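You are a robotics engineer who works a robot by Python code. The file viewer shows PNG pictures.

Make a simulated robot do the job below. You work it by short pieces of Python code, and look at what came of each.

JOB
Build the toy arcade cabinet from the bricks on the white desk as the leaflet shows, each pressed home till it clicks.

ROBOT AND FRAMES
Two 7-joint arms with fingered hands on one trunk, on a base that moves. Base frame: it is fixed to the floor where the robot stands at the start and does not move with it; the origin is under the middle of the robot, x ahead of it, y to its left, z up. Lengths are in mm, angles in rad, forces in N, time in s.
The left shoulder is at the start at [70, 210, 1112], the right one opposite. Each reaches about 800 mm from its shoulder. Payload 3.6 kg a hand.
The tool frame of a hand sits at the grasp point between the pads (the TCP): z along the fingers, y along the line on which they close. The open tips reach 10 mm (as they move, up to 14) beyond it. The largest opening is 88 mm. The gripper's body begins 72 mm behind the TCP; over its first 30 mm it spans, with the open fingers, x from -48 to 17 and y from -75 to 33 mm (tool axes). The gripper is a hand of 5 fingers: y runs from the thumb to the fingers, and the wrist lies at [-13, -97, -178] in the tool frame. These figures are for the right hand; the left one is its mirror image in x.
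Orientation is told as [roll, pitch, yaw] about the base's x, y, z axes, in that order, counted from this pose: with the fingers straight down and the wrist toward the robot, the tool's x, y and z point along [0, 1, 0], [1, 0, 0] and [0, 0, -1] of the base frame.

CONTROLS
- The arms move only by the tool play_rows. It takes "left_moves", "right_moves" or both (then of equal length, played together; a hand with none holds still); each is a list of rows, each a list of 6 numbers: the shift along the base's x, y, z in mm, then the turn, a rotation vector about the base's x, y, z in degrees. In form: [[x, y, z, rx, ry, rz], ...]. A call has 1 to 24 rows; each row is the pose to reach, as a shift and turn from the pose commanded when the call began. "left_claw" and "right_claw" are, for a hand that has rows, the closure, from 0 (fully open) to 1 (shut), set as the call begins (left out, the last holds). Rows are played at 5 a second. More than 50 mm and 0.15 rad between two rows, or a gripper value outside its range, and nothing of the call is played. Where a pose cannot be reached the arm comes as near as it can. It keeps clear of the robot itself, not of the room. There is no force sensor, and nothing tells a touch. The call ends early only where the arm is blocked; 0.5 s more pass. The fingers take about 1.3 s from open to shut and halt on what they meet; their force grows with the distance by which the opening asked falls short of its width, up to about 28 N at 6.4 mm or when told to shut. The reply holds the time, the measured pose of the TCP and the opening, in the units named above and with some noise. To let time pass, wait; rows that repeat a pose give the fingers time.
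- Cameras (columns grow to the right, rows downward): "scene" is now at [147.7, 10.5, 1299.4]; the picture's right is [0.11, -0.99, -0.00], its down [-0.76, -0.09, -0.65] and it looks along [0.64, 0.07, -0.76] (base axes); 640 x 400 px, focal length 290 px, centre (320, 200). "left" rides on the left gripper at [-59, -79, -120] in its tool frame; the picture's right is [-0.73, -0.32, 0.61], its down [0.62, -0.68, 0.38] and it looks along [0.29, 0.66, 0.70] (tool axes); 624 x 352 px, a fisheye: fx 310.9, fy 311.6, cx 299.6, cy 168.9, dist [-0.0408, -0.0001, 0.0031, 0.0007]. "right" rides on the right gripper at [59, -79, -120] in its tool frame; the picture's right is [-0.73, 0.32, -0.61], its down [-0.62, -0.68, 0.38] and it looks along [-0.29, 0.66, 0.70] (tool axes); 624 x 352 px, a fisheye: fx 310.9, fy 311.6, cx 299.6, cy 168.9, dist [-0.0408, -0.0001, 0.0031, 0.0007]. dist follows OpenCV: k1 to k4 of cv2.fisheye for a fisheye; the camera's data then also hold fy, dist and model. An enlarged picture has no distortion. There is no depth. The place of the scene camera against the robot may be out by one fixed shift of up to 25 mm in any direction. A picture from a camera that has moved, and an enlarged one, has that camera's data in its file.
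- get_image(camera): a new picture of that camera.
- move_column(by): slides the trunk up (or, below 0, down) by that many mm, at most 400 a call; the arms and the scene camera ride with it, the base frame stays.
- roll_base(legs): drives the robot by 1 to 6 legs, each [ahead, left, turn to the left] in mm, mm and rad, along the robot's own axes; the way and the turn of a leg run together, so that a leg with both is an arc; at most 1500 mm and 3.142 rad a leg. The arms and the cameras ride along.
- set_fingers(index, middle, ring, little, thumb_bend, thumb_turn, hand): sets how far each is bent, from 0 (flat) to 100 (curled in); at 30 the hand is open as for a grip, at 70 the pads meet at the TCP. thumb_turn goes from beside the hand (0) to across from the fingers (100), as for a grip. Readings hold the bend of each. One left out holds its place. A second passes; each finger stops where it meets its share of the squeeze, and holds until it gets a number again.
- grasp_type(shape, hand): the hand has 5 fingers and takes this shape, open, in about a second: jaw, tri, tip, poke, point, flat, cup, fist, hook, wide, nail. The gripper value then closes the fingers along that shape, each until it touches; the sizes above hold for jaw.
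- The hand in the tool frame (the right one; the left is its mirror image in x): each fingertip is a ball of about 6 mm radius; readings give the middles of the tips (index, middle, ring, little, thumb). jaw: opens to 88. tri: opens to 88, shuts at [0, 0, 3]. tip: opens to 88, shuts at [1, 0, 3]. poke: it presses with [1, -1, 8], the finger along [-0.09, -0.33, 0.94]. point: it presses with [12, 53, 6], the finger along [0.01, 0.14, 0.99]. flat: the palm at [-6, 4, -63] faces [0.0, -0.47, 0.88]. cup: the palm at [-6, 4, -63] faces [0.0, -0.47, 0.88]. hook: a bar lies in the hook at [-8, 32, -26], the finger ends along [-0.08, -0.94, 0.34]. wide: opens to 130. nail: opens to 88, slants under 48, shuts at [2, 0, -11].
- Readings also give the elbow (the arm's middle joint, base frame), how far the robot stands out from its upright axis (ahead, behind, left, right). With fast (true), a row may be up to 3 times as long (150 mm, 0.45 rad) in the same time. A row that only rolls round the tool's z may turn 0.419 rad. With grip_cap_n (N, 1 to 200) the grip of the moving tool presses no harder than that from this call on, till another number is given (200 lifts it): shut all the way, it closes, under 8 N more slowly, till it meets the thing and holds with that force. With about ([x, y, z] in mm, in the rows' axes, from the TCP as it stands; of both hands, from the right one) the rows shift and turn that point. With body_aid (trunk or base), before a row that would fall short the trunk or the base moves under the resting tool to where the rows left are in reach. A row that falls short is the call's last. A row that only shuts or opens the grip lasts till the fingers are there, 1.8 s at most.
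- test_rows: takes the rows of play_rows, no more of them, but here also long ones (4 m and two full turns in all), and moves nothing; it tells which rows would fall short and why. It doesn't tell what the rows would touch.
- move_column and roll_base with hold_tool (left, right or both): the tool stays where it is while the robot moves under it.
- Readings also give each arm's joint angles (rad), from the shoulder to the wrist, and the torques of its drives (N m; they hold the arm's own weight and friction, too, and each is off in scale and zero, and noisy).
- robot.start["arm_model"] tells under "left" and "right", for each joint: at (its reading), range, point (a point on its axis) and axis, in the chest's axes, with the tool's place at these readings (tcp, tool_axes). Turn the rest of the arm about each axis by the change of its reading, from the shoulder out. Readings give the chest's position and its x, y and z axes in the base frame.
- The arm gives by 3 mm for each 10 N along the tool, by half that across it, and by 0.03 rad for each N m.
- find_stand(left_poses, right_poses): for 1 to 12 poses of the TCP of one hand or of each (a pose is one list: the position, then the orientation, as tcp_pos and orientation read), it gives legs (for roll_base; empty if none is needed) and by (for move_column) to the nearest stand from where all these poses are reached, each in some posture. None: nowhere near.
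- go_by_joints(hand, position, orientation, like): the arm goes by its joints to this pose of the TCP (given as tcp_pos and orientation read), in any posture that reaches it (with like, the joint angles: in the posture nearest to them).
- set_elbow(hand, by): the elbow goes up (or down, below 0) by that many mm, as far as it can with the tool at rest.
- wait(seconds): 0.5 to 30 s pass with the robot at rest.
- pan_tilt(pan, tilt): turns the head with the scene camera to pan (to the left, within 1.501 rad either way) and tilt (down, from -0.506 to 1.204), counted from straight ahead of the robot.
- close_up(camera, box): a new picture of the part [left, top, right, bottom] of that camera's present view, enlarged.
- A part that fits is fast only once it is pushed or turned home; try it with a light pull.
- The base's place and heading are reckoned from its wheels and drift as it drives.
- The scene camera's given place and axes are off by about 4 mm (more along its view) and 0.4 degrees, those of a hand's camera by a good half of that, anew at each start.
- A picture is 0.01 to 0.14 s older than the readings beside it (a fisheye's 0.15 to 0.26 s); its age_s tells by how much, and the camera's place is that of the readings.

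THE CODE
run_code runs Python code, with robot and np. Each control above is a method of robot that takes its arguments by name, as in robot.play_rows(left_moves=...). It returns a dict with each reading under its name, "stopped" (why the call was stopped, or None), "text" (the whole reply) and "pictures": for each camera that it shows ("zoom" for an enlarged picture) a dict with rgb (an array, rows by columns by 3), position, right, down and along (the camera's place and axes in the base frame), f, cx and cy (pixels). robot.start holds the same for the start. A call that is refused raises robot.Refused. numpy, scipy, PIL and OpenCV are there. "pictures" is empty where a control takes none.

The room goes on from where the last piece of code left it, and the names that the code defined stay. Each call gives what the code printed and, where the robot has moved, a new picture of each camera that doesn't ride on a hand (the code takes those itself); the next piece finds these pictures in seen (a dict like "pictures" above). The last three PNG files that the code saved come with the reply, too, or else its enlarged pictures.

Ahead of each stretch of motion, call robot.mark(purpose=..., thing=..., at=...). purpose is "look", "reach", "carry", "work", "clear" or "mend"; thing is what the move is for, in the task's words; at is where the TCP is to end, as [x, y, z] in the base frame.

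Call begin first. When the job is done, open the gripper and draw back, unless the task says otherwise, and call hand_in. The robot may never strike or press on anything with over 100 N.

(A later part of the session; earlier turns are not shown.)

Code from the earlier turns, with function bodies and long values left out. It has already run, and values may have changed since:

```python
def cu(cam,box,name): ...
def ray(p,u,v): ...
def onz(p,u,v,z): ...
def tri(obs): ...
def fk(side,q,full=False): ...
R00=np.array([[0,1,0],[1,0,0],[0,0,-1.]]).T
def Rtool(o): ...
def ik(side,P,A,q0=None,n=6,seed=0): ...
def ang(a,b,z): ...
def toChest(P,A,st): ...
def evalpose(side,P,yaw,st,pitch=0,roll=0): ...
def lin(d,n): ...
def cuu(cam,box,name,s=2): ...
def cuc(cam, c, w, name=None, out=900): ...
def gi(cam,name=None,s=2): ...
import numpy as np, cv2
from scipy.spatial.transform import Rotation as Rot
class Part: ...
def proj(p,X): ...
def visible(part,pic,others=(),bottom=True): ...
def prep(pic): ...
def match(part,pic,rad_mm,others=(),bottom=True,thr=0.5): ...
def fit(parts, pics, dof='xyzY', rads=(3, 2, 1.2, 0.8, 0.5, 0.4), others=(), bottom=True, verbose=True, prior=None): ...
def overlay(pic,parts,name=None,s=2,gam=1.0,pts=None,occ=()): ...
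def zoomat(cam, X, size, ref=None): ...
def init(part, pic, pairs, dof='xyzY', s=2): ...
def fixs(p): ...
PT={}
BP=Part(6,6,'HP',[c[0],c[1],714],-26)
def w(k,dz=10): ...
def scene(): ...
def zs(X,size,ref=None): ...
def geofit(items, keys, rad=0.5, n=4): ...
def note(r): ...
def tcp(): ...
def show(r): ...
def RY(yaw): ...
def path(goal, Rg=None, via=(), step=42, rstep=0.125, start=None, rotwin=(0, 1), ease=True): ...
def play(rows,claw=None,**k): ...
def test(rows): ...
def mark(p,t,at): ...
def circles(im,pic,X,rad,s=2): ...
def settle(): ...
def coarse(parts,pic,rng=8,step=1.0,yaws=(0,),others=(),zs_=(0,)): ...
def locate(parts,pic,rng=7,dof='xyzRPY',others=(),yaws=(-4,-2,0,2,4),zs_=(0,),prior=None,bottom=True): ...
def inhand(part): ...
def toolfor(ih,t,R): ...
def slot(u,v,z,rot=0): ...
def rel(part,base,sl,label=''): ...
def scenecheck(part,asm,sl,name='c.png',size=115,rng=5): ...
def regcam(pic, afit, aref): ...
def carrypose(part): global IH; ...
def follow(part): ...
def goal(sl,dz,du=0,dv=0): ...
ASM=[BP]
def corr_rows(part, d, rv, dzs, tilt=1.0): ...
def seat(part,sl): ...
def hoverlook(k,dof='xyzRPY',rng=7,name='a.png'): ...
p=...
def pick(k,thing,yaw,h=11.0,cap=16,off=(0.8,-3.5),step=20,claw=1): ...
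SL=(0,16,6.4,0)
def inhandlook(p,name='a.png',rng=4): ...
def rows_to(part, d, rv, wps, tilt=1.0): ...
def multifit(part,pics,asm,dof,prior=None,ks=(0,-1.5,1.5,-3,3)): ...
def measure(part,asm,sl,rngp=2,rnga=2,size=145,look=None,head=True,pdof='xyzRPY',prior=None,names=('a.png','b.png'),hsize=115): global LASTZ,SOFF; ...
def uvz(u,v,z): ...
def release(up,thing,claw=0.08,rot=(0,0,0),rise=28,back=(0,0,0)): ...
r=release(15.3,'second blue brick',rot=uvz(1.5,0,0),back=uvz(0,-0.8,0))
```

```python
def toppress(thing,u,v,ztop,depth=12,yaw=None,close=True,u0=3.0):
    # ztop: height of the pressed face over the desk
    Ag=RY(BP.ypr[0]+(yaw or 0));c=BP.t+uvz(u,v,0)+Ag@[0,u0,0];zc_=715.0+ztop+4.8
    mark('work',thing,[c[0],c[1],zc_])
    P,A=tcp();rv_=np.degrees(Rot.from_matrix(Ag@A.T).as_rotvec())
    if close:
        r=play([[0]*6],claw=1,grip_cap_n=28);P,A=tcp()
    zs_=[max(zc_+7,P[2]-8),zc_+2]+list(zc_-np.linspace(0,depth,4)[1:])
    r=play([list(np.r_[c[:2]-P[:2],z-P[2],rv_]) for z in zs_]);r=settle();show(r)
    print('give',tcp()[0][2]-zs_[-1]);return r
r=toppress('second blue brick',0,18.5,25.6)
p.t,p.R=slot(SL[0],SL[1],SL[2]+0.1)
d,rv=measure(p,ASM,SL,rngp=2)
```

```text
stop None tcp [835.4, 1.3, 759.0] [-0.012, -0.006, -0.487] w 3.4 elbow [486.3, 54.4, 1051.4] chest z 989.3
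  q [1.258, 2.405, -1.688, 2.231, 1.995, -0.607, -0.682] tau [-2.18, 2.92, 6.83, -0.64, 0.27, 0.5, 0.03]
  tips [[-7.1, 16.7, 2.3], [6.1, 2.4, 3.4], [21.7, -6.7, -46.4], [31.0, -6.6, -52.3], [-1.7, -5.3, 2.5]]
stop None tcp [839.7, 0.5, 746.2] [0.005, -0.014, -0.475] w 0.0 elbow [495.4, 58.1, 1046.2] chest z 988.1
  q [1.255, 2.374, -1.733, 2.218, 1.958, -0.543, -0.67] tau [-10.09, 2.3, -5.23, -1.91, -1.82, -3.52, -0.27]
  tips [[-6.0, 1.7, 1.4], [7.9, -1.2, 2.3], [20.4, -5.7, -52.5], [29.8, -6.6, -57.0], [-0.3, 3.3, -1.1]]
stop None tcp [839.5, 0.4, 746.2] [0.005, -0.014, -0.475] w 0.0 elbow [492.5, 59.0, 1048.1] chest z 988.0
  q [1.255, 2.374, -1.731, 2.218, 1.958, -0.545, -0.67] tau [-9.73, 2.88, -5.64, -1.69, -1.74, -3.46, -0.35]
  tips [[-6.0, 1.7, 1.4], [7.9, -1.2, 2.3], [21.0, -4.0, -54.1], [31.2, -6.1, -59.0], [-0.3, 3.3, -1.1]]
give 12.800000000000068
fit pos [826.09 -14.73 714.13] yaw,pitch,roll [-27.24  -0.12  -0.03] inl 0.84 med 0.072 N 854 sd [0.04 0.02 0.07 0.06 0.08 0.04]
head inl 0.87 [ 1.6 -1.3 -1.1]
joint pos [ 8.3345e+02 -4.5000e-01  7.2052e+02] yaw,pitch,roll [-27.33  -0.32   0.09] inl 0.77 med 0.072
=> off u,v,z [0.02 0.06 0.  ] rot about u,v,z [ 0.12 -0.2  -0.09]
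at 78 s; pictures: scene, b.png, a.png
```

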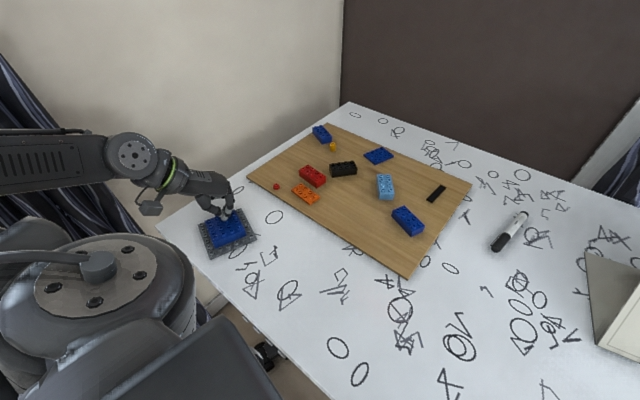

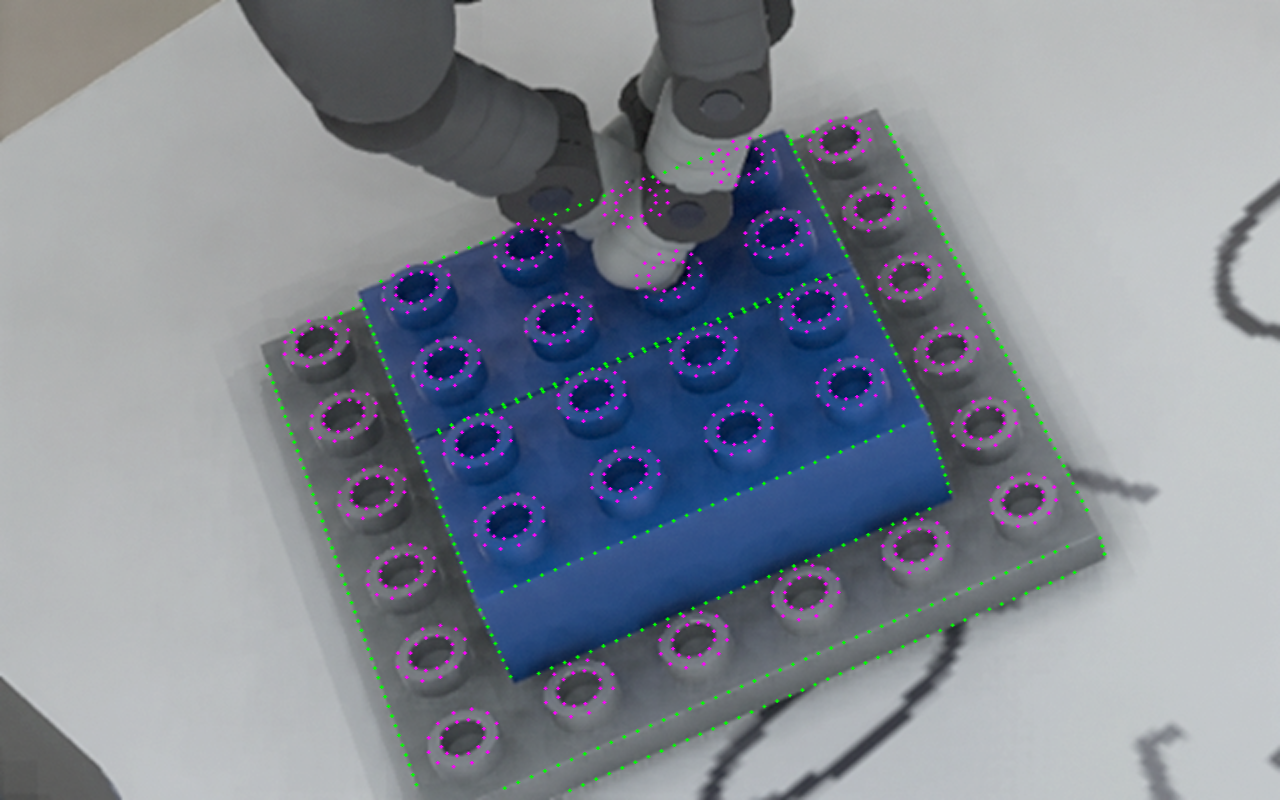

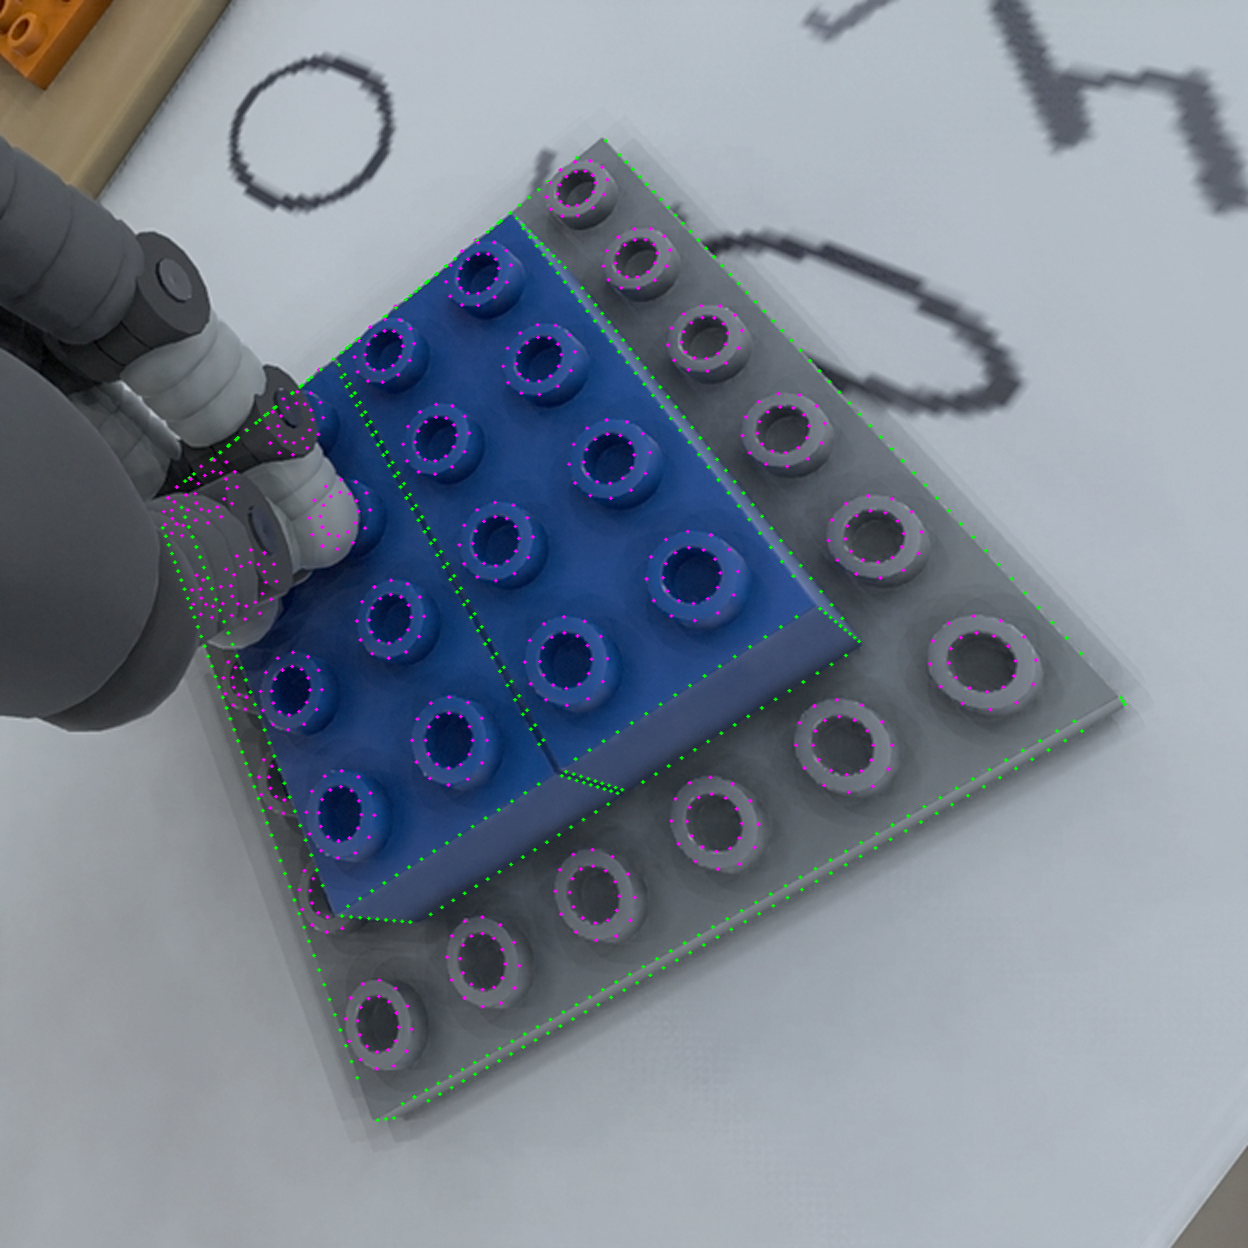

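```python
def liftoff(thing,up=34):
    mark('clear',thing,tcp()[0]+[0,0,up-12]);return play([[0,0,z,0,0,0] for z in (8,20,up)])
r=liftoff('second blue brick')
d,rv=measure(p,ASM,SL,rngp=3,rnga=3)
seat(p,SL)
p=PT['blueBL'];p.t[:2]+=[1,-5];print(p)
hov=p.t+[0,0,52];rows=path(hov,RY(p.ypr[0]-90),via=[tcp()[0]+[30,0,14]],step=46);print(len(rows));test(rows)
test(rows+[list(np.array(rows[-1])+[3,-2,-40,0,0,0])])
```

```text
stop None tcp [837.0, 1.9, 769.1] [0.001, -0.002, -0.478] w 0.0 elbow [483.0, 52.3, 1055.8] chest z 989.5
  q [1.241, 2.417, -1.642, 2.241, 1.993, -0.62, -0.653] tau [-2.7, 2.93, 6.72, -1.8, 0.26, 0.48, 0.05]
  tips [[-7.3, 2.6, 2.0], [7.9, -1.2, 2.3], [21.4, -4.9, -54.5], [30.4, -4.9, -58.8], [0.4, 3.3, -1.3]]
fit pos [822.3  -12.86 715.42] yaw,pitch,roll [-27.18  -0.07   0.05] inl 0.87 med 0.069 N 976 sd [0.04 0.02 0.07 0.06 0.07 0.03]
head inl 0.89 [ 3.  -2.2 -2.6]
joint pos [829.52   1.41 721.79] yaw,pitch,roll [-2.722e+01 -9.000e-02 -1.000e-02] inl 0.94 med 0.049
=> off u,v,z [-0.09 -0.   -0.05] rot about u,v,z [-0.06 -0.02 -0.04]
pos [1214.17    4.2   724.7 ] yaw,pitch,roll [58.9  0.   0. ]
10
every row is in reach
left fingertips at the last pose, as now bent (base frame): [[1212.0, -3.0, 774.0], [1217.0, 11.0, 774.0], [1222.0, 24.0, 831.0], [1226.0, 33.0, 835.0], [1218.0, 1.0, 777.0]]
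every row is in reach
left fingertips at the last pose, as now bent (base frame): [[1215.0, -5.0, 734.0], [1220.0, 9.0, 734.0], [1225.0, 22.0, 791.0], [1229.0, 31.0, 795.0], [1221.0, -1.0, 737.0]]
at 79 s; pictures: scene, b.png, a.png
```

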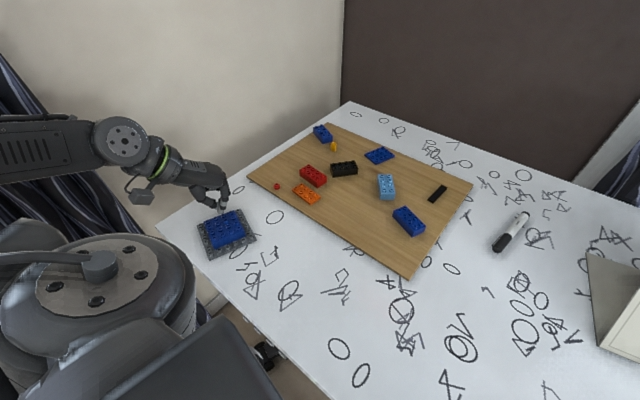

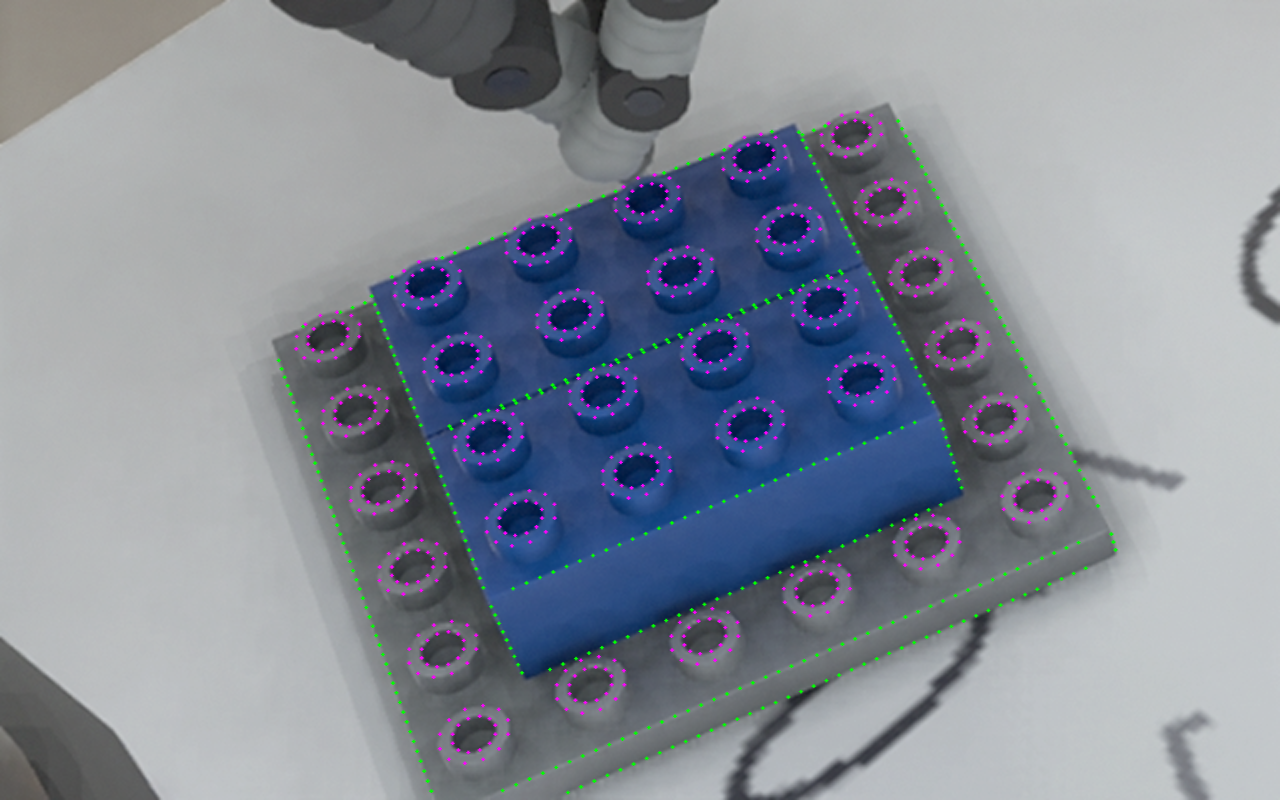

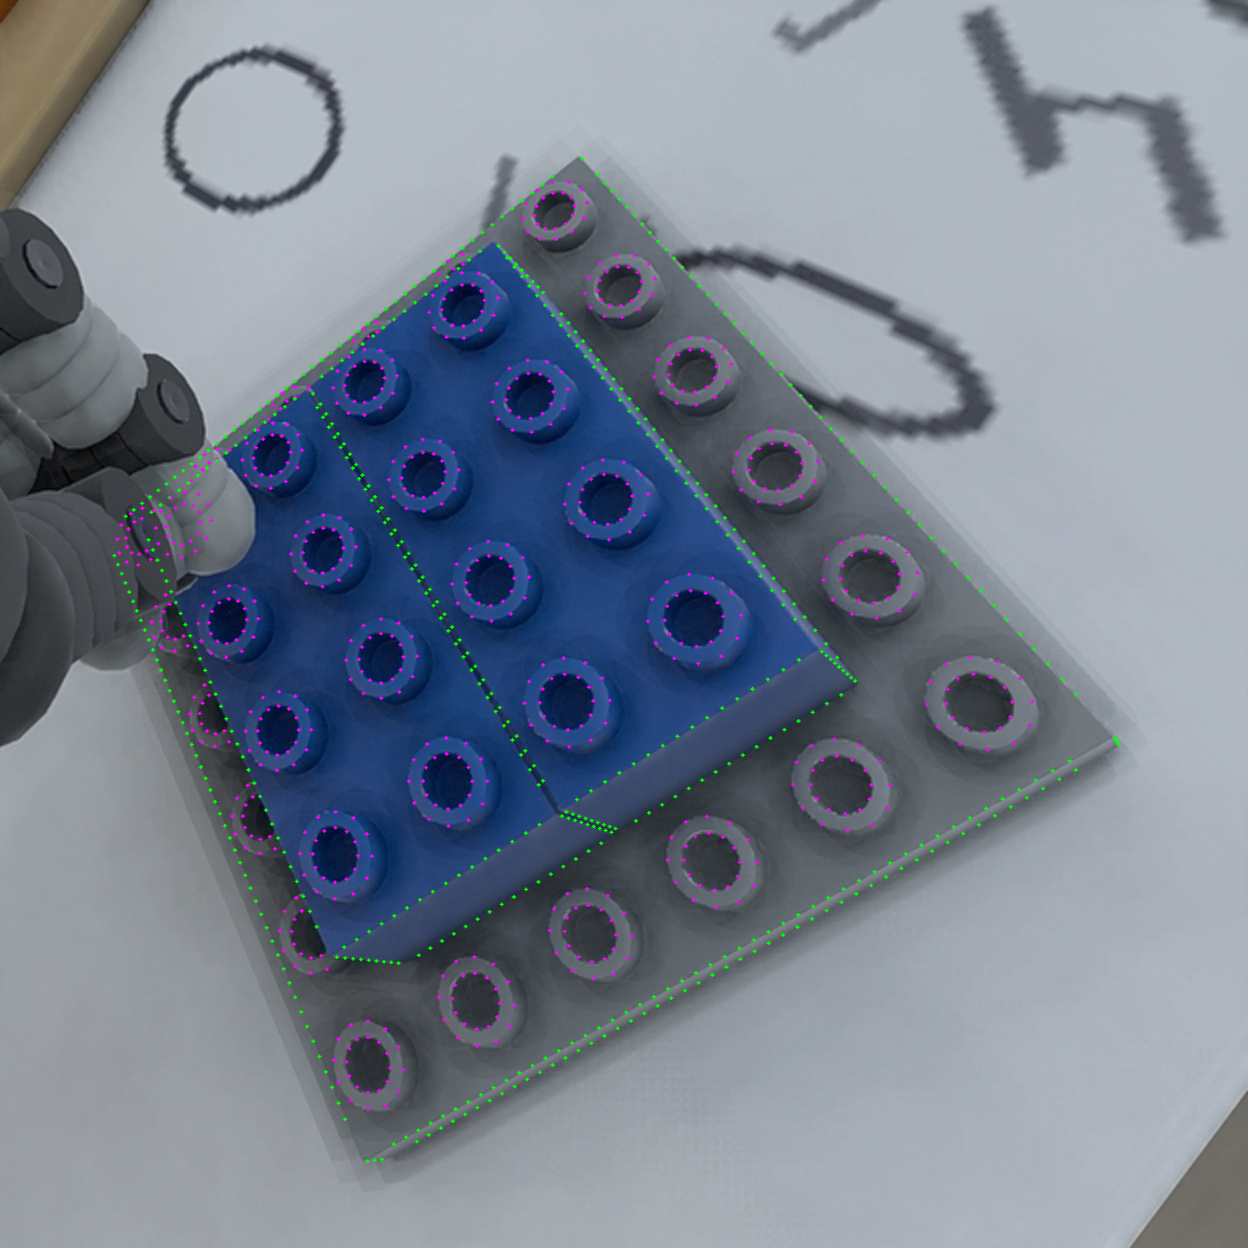

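```python
mark('reach','third blue brick',hov)
r=play(rows,claw=0.25);p=hoverlook('blueBL',name='b.png')
print(r['left_width'])
```

```text
stop None tcp [1216.3, 3.8, 775.2] [-0.002, 0.006, -0.546] w 67.0 elbow [867.2, -43.8, 963.9] chest z 994.2
  q [1.36, 0.972, -1.157, 0.443, 1.808, -1.145, -0.934] tau [13.07, 3.15, 4.14, 0.1, 0.34, 0.48, 0.01]
  tips [[-7.2, 38.6, 2.8], [7.4, 39.1, 3.0], [20.3, -6.5, -45.7], [30.1, -6.8, -52.1], [0.5, -40.0, 3.1]]
fit pos [1.2119e+03 8.5000e-01 7.2447e+02] yaw,pitch,roll [ 5.848e+01 -1.700e-01 -2.000e-02] inl 0.90 med 0.037 N 363 sd [0.12 0.04 0.18 0.19 0.2  0.11]
67.0
at 82 s; pictures: scene, b.png
```

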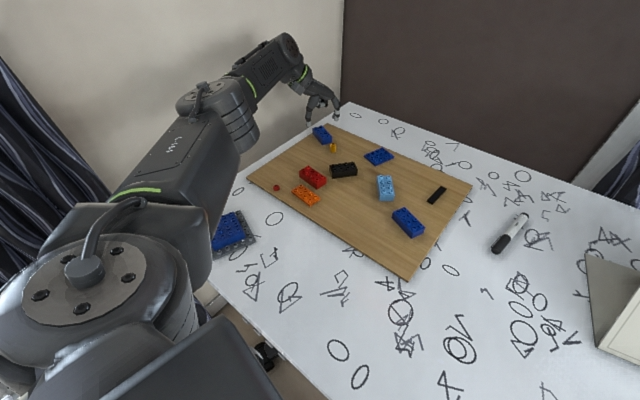

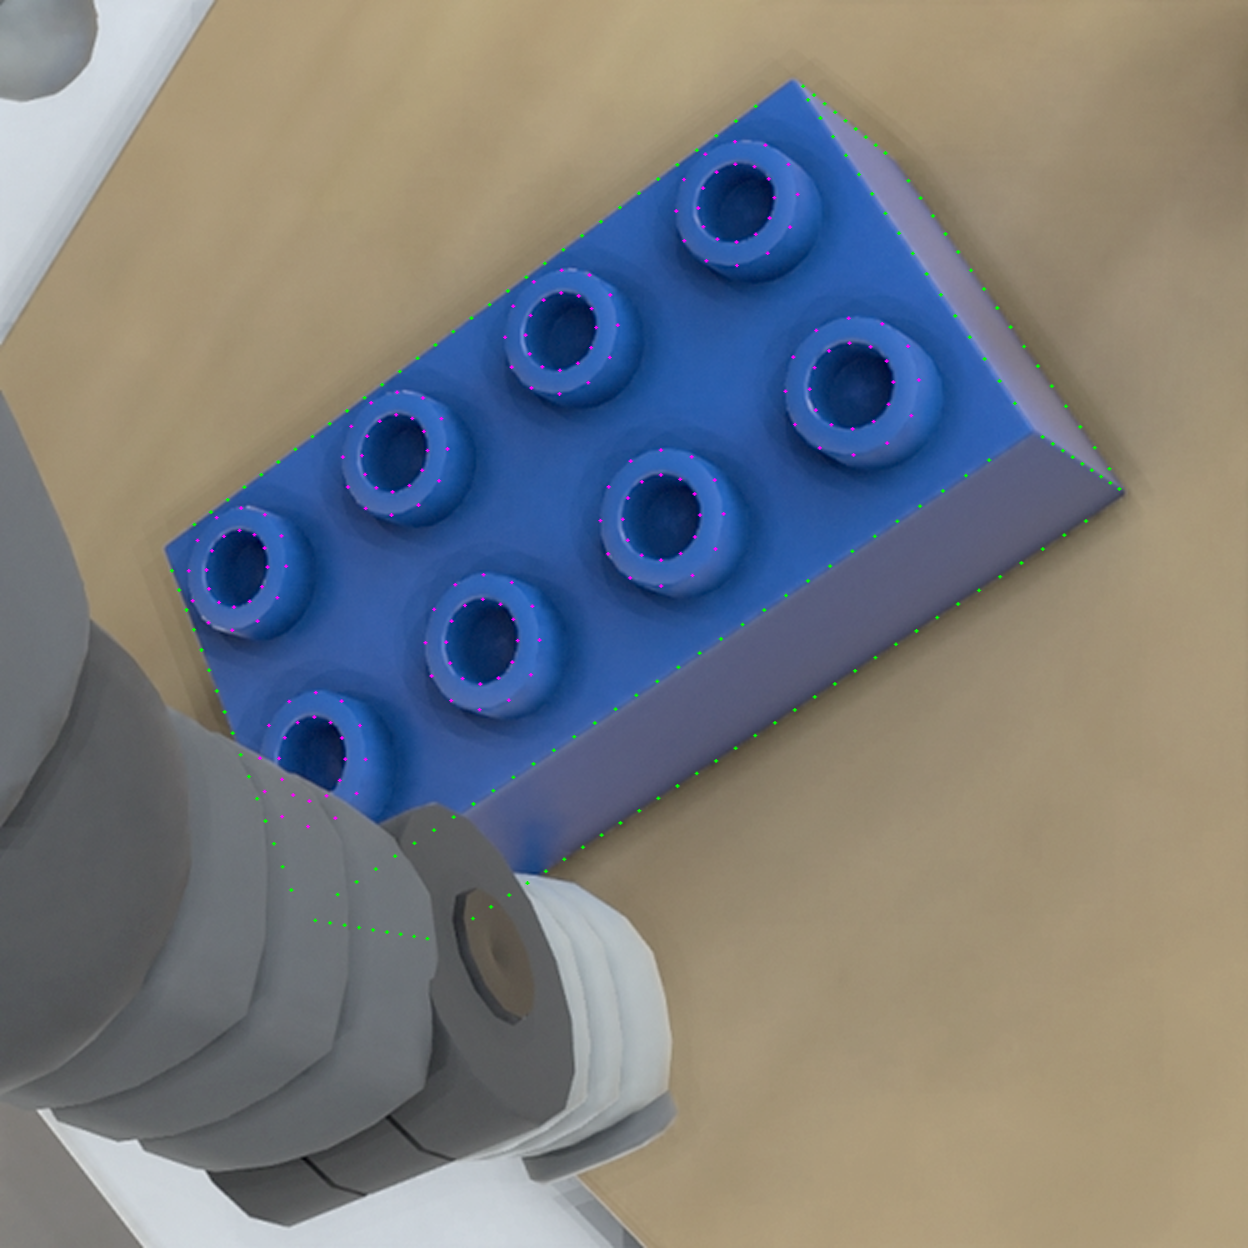

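```python
def pick(k,thing,yaw,h=11.0,cap=16,off=(-2,-3.0),step=20,claw=1,**kw):
    p=PT[k];A=RY(yaw);g=p.t-A@np.array([off[0],off[1],0]);g[2]=p.t[2]+h
    mark('reach',thing,g)
    rows=path(g,A,via=[[g[0],g[1],max(g[2]+22,0.5*(g[2]+tcp()[0][2]))]],step=step,rotwin=(0,0.5))
    if not test(rows): return None
    r=play(rows)
    if r['stopped']: return None
    r=play([[0]*6],claw=claw,grip_cap_n=cap);r=settle();show(r)
    inhandlook(p);return r
r=pick('blueBL','third blue brick',p.ypr[0]-90,h=12.3,cap=28)
SL=(16,0,25.6,90)
g,Ag=goal(SL,14);P0=tcp()[0];print(g,Rot.from_matrix(Ag@R00.T).as_euler('xyz',degrees=True))
rows=path(g,Ag,via=[P0+[-3,0,22],P0+[-60,0,45],g+[50,0,12]],step=46,rotwin=(0.15,0.8));print(len(rows));test(rows)
```

```text
every row is in reach
left fingertips at the last pose, as now bent (base frame): [[1243.0, -26.0, 734.0], [1250.0, -14.0, 734.0], [1219.0, 22.0, 783.0], [1223.0, 30.0, 789.0], [1179.0, 22.0, 734.0]]
stop None tcp [1213.7, -0.2, 736.6] [0.003, -0.005, -0.545] w 67.0 elbow [866.3, -41.2, 945.5] chest z 994.2
  q [1.251, 0.972, -1.115, 0.469, 1.841, -1.068, -0.956] tau [12.69, 4.1, 4.52, 0.14, 0.52, 0.53, 0.06]
  tips [[-7.2, 38.6, 2.8], [7.4, 39.1, 3.0], [20.3, -6.5, -45.7], [30.1, -6.8, -52.1], [0.5, -40.0, 3.1]]
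stop None tcp [1213.8, 0.1, 736.6] [0.001, -0.005, -0.545] w 21.3 elbow [862.9, -38.5, 942.8] chest z 994.2
  q [1.253, 0.97, -1.114, 0.463, 1.841, -1.07, -0.962] tau [13.62, 3.97, 4.33, 0.53, 0.41, 0.32, 0.06]
  tips [[-4.3, 15.4, 2.9], [10.2, 15.5, 2.7], [20.1, -6.0, -50.6], [30.2, -6.5, -56.3], [-1.0, -22.6, 1.1]]
stop None tcp [1213.8, 0.0, 736.7] [0.002, -0.006, -0.544] w 21.4 elbow [862.9, -38.5, 942.8] chest z 994.2
  q [1.253, 0.97, -1.114, 0.463, 1.841, -1.07, -0.962] tau [13.14, 3.54, 4.72, 0.59, 0.4, 0.43, -0.03]
  tips [[-5.5, 17.2, 2.7], [11.4, 14.3, 2.7], [21.1, -4.9, -53.3], [30.9, -6.0, -57.9], [-1.0, -22.6, 1.1]]
fit pos [1210.29    3.68  725.55] yaw,pitch,roll [64.47 -1.31 -0.31] inl 0.62 med 0.040 N 359 sd [0.16 0.05 0.22 0.22 0.25 0.13]
in tool [ 1.3 -5.  11.1]
[840.0293155  -23.75884383 766.20171594] [ -1.1616349   -0.2304795  -32.81017242]
11
every row is in reach
left fingertips at the last pose, as now bent (base frame): [[851.0, -37.0, 764.0], [858.0, -22.0, 764.0], [847.0, -2.0, 819.0], [852.0, 7.0, 824.0], [821.0, -12.0, 765.0]]
at 87 s; pictures: scene, a.png
```

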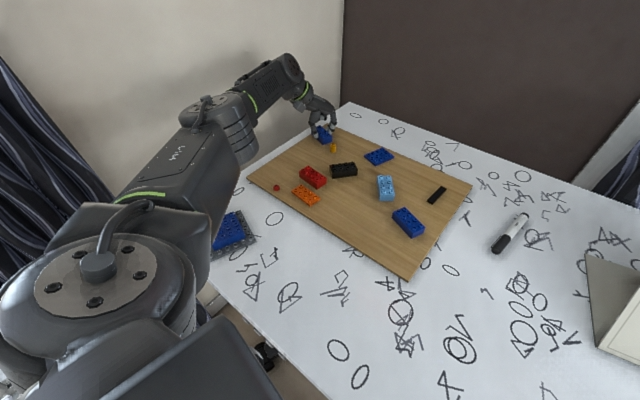

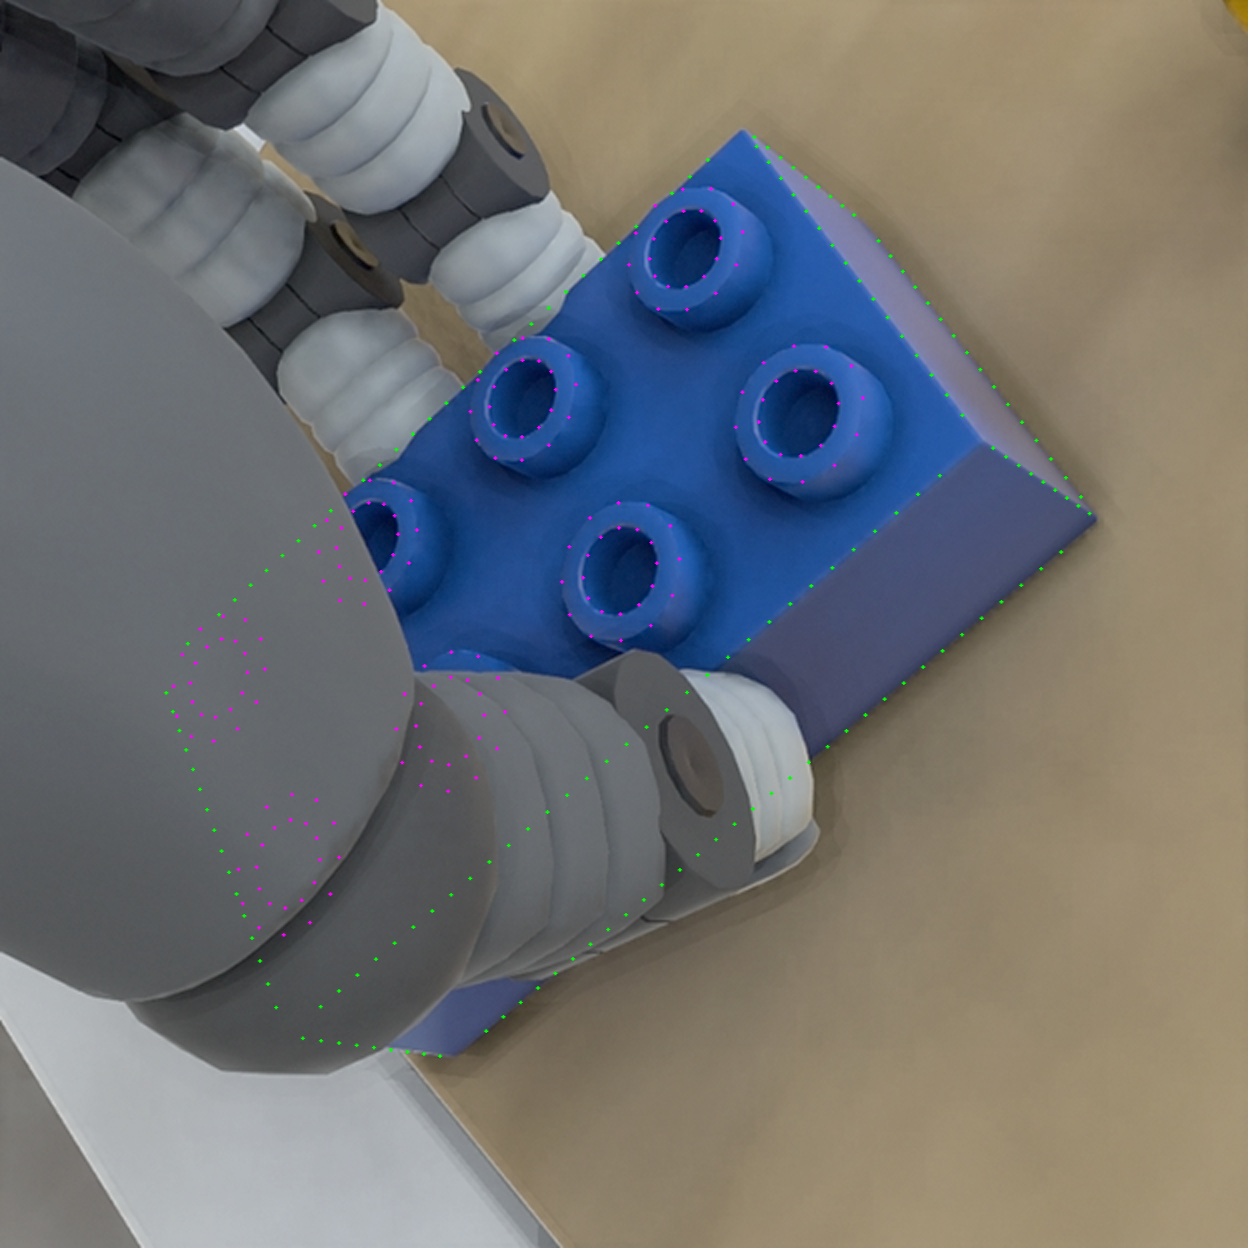

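```python
mark('carry','third blue brick',g);r=play(rows);r=settle();follow(p)
inhandlook(p,'c.png')
d,rv=measure(p,ASM,SL,rngp=1,rnga=4)
```

```text
stop None tcp [838.4, -20.4, 765.0] [-0.019, -0.002, -0.573] w 19.4 elbow [498.7, 59.5, 1060.7] chest z 989.4
  q [1.206, 2.377, -1.637, 2.264, 2.044, -0.609, -0.726] tau [-2.09, 3.25, 6.54, -1.08, 0.23, 0.48, 0.01]
  tips [[-7.1, 14.3, 3.1], [8.0, 16.3, 3.0], [21.1, -3.8, -54.5], [30.7, -5.1, -58.5], [1.9, -22.2, 1.8]]
fit pos [834.06 -15.75 752.18] yaw,pitch,roll [59.66 -0.91 -0.47] inl 0.65 med 0.039 N 363 sd [0.16 0.05 0.22 0.22 0.24 0.13]
in tool [ 1.8 -6.2 12.8]
fit pos [822.93 -11.99 714.94] yaw,pitch,roll [-27.17  -0.36   0.26] inl 0.92 med 0.080 N 964 sd [0.03 0.03 0.08 0.07 0.09 0.03]
head inl 0.79 [ 2.5 -2.7 -2.4]
joint pos [834.09 -15.77 752.22] yaw,pitch,roll [59.59 -0.9  -0.55] inl 0.79 med 0.050
=> off u,v,z [-4.12  1.91 11.6 ] rot about u,v,z [ 0.61 -0.22 -3.25]
at 91 s; pictures: scene, c.png, b.png, a.png
```

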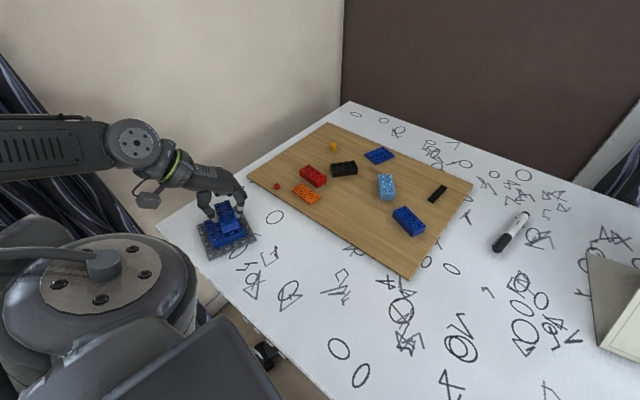

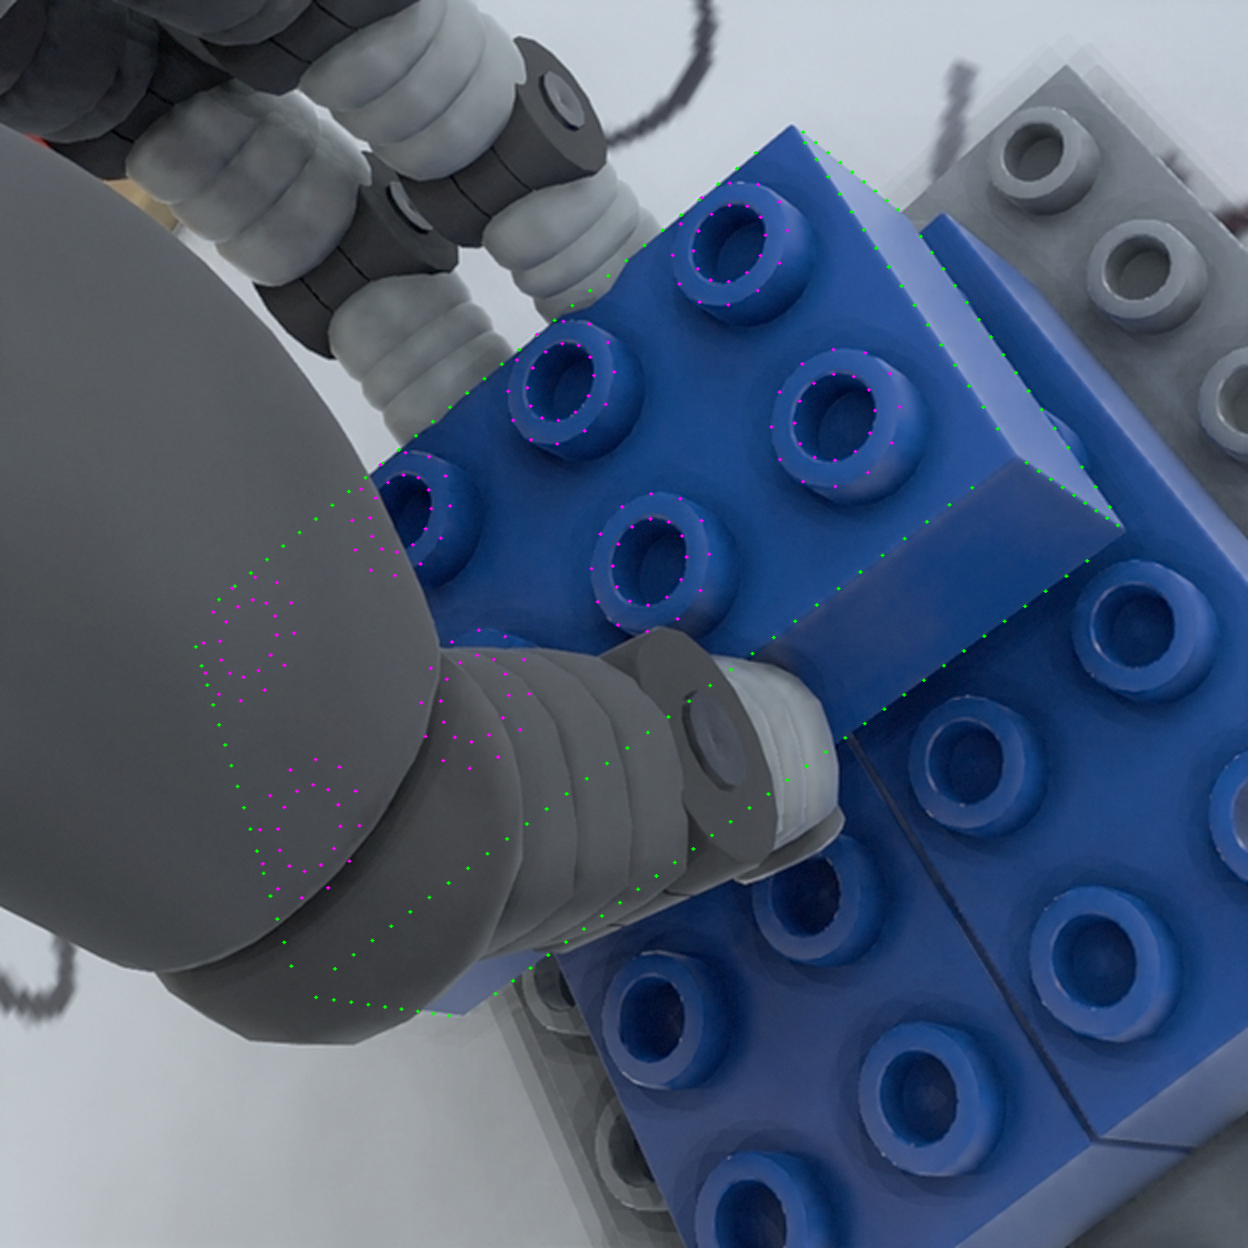

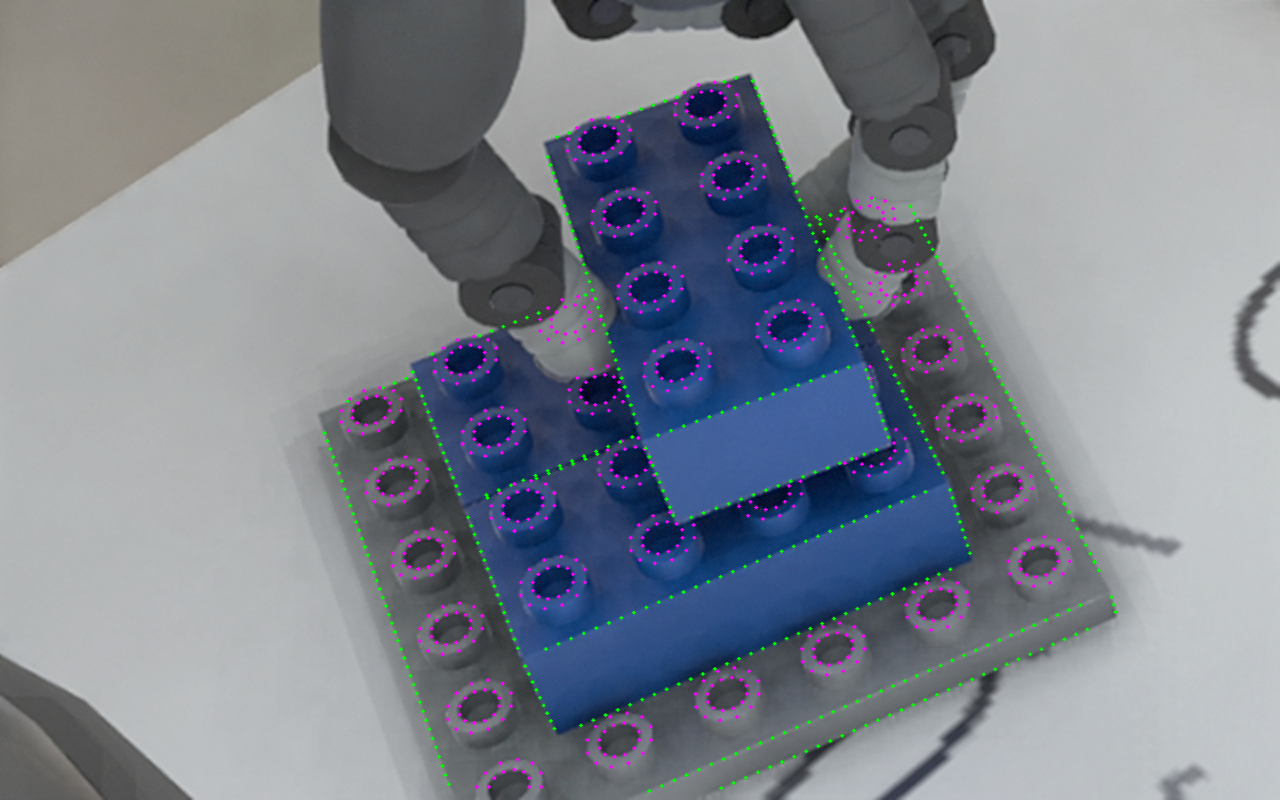

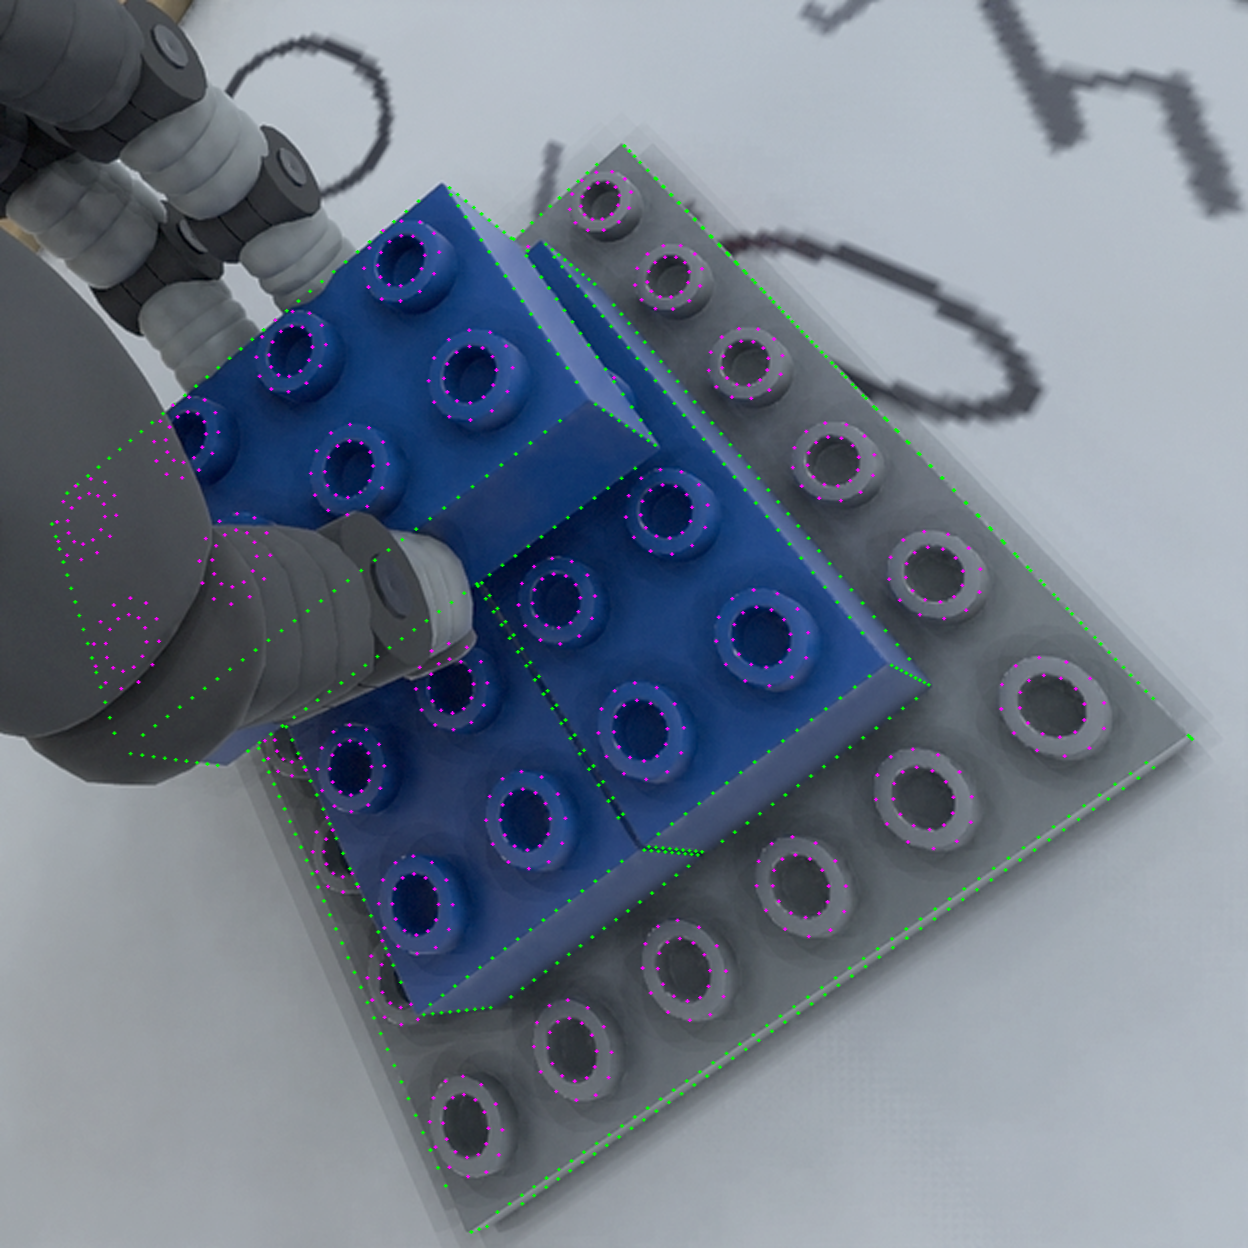

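```python
carrypose(p);rows=rows_to(p,d,rv,[(0,0,9),(0,0,5.6)]);rows=[list(np.array(rows[0])*0.55)]+rows
mark('carry','third blue brick',tcp()[0]+rows[-1][:3]);r=play(rows);r=settle();follow(p)
d,rv=measure(p,ASM,SL,rngp=3)
```

```text
stop None tcp [843.4, -25.6, 759.1] [-0.028, 0.002, -0.519] w 19.4 elbow [505.7, 56.7, 1069.0] chest z 989.4
  q [1.157, 2.36, -1.632, 2.281, 1.998, -0.543, -0.627] tau [-2.51, 3.96, 6.64, -0.72, 0.12, 0.54, 0.07]
  tips [[-7.1, 14.3, 3.1], [7.3, 15.8, 2.8], [21.1, -3.8, -54.5], [30.7, -5.1, -58.5], [-0.6, -21.5, 4.0]]
fit pos [823.22 -12.82 715.71] yaw,pitch,roll [-27.12  -0.17   0.21] inl 0.92 med 0.082 N 944 sd [0.03 0.03 0.08 0.07 0.08 0.03]
head inl 0.77 [ 2.3 -1.7 -3.3]
joint pos [837.28 -21.42 747.88] yaw,pitch,roll [60.13  0.52  0.27] inl 0.78 med 0.057
=> off u,v,z [ 0.53 -1.13  6.53] rot about u,v,z [-0.72  0.44 -2.74]
at 93 s; pictures: scene, b.png, a.png
```

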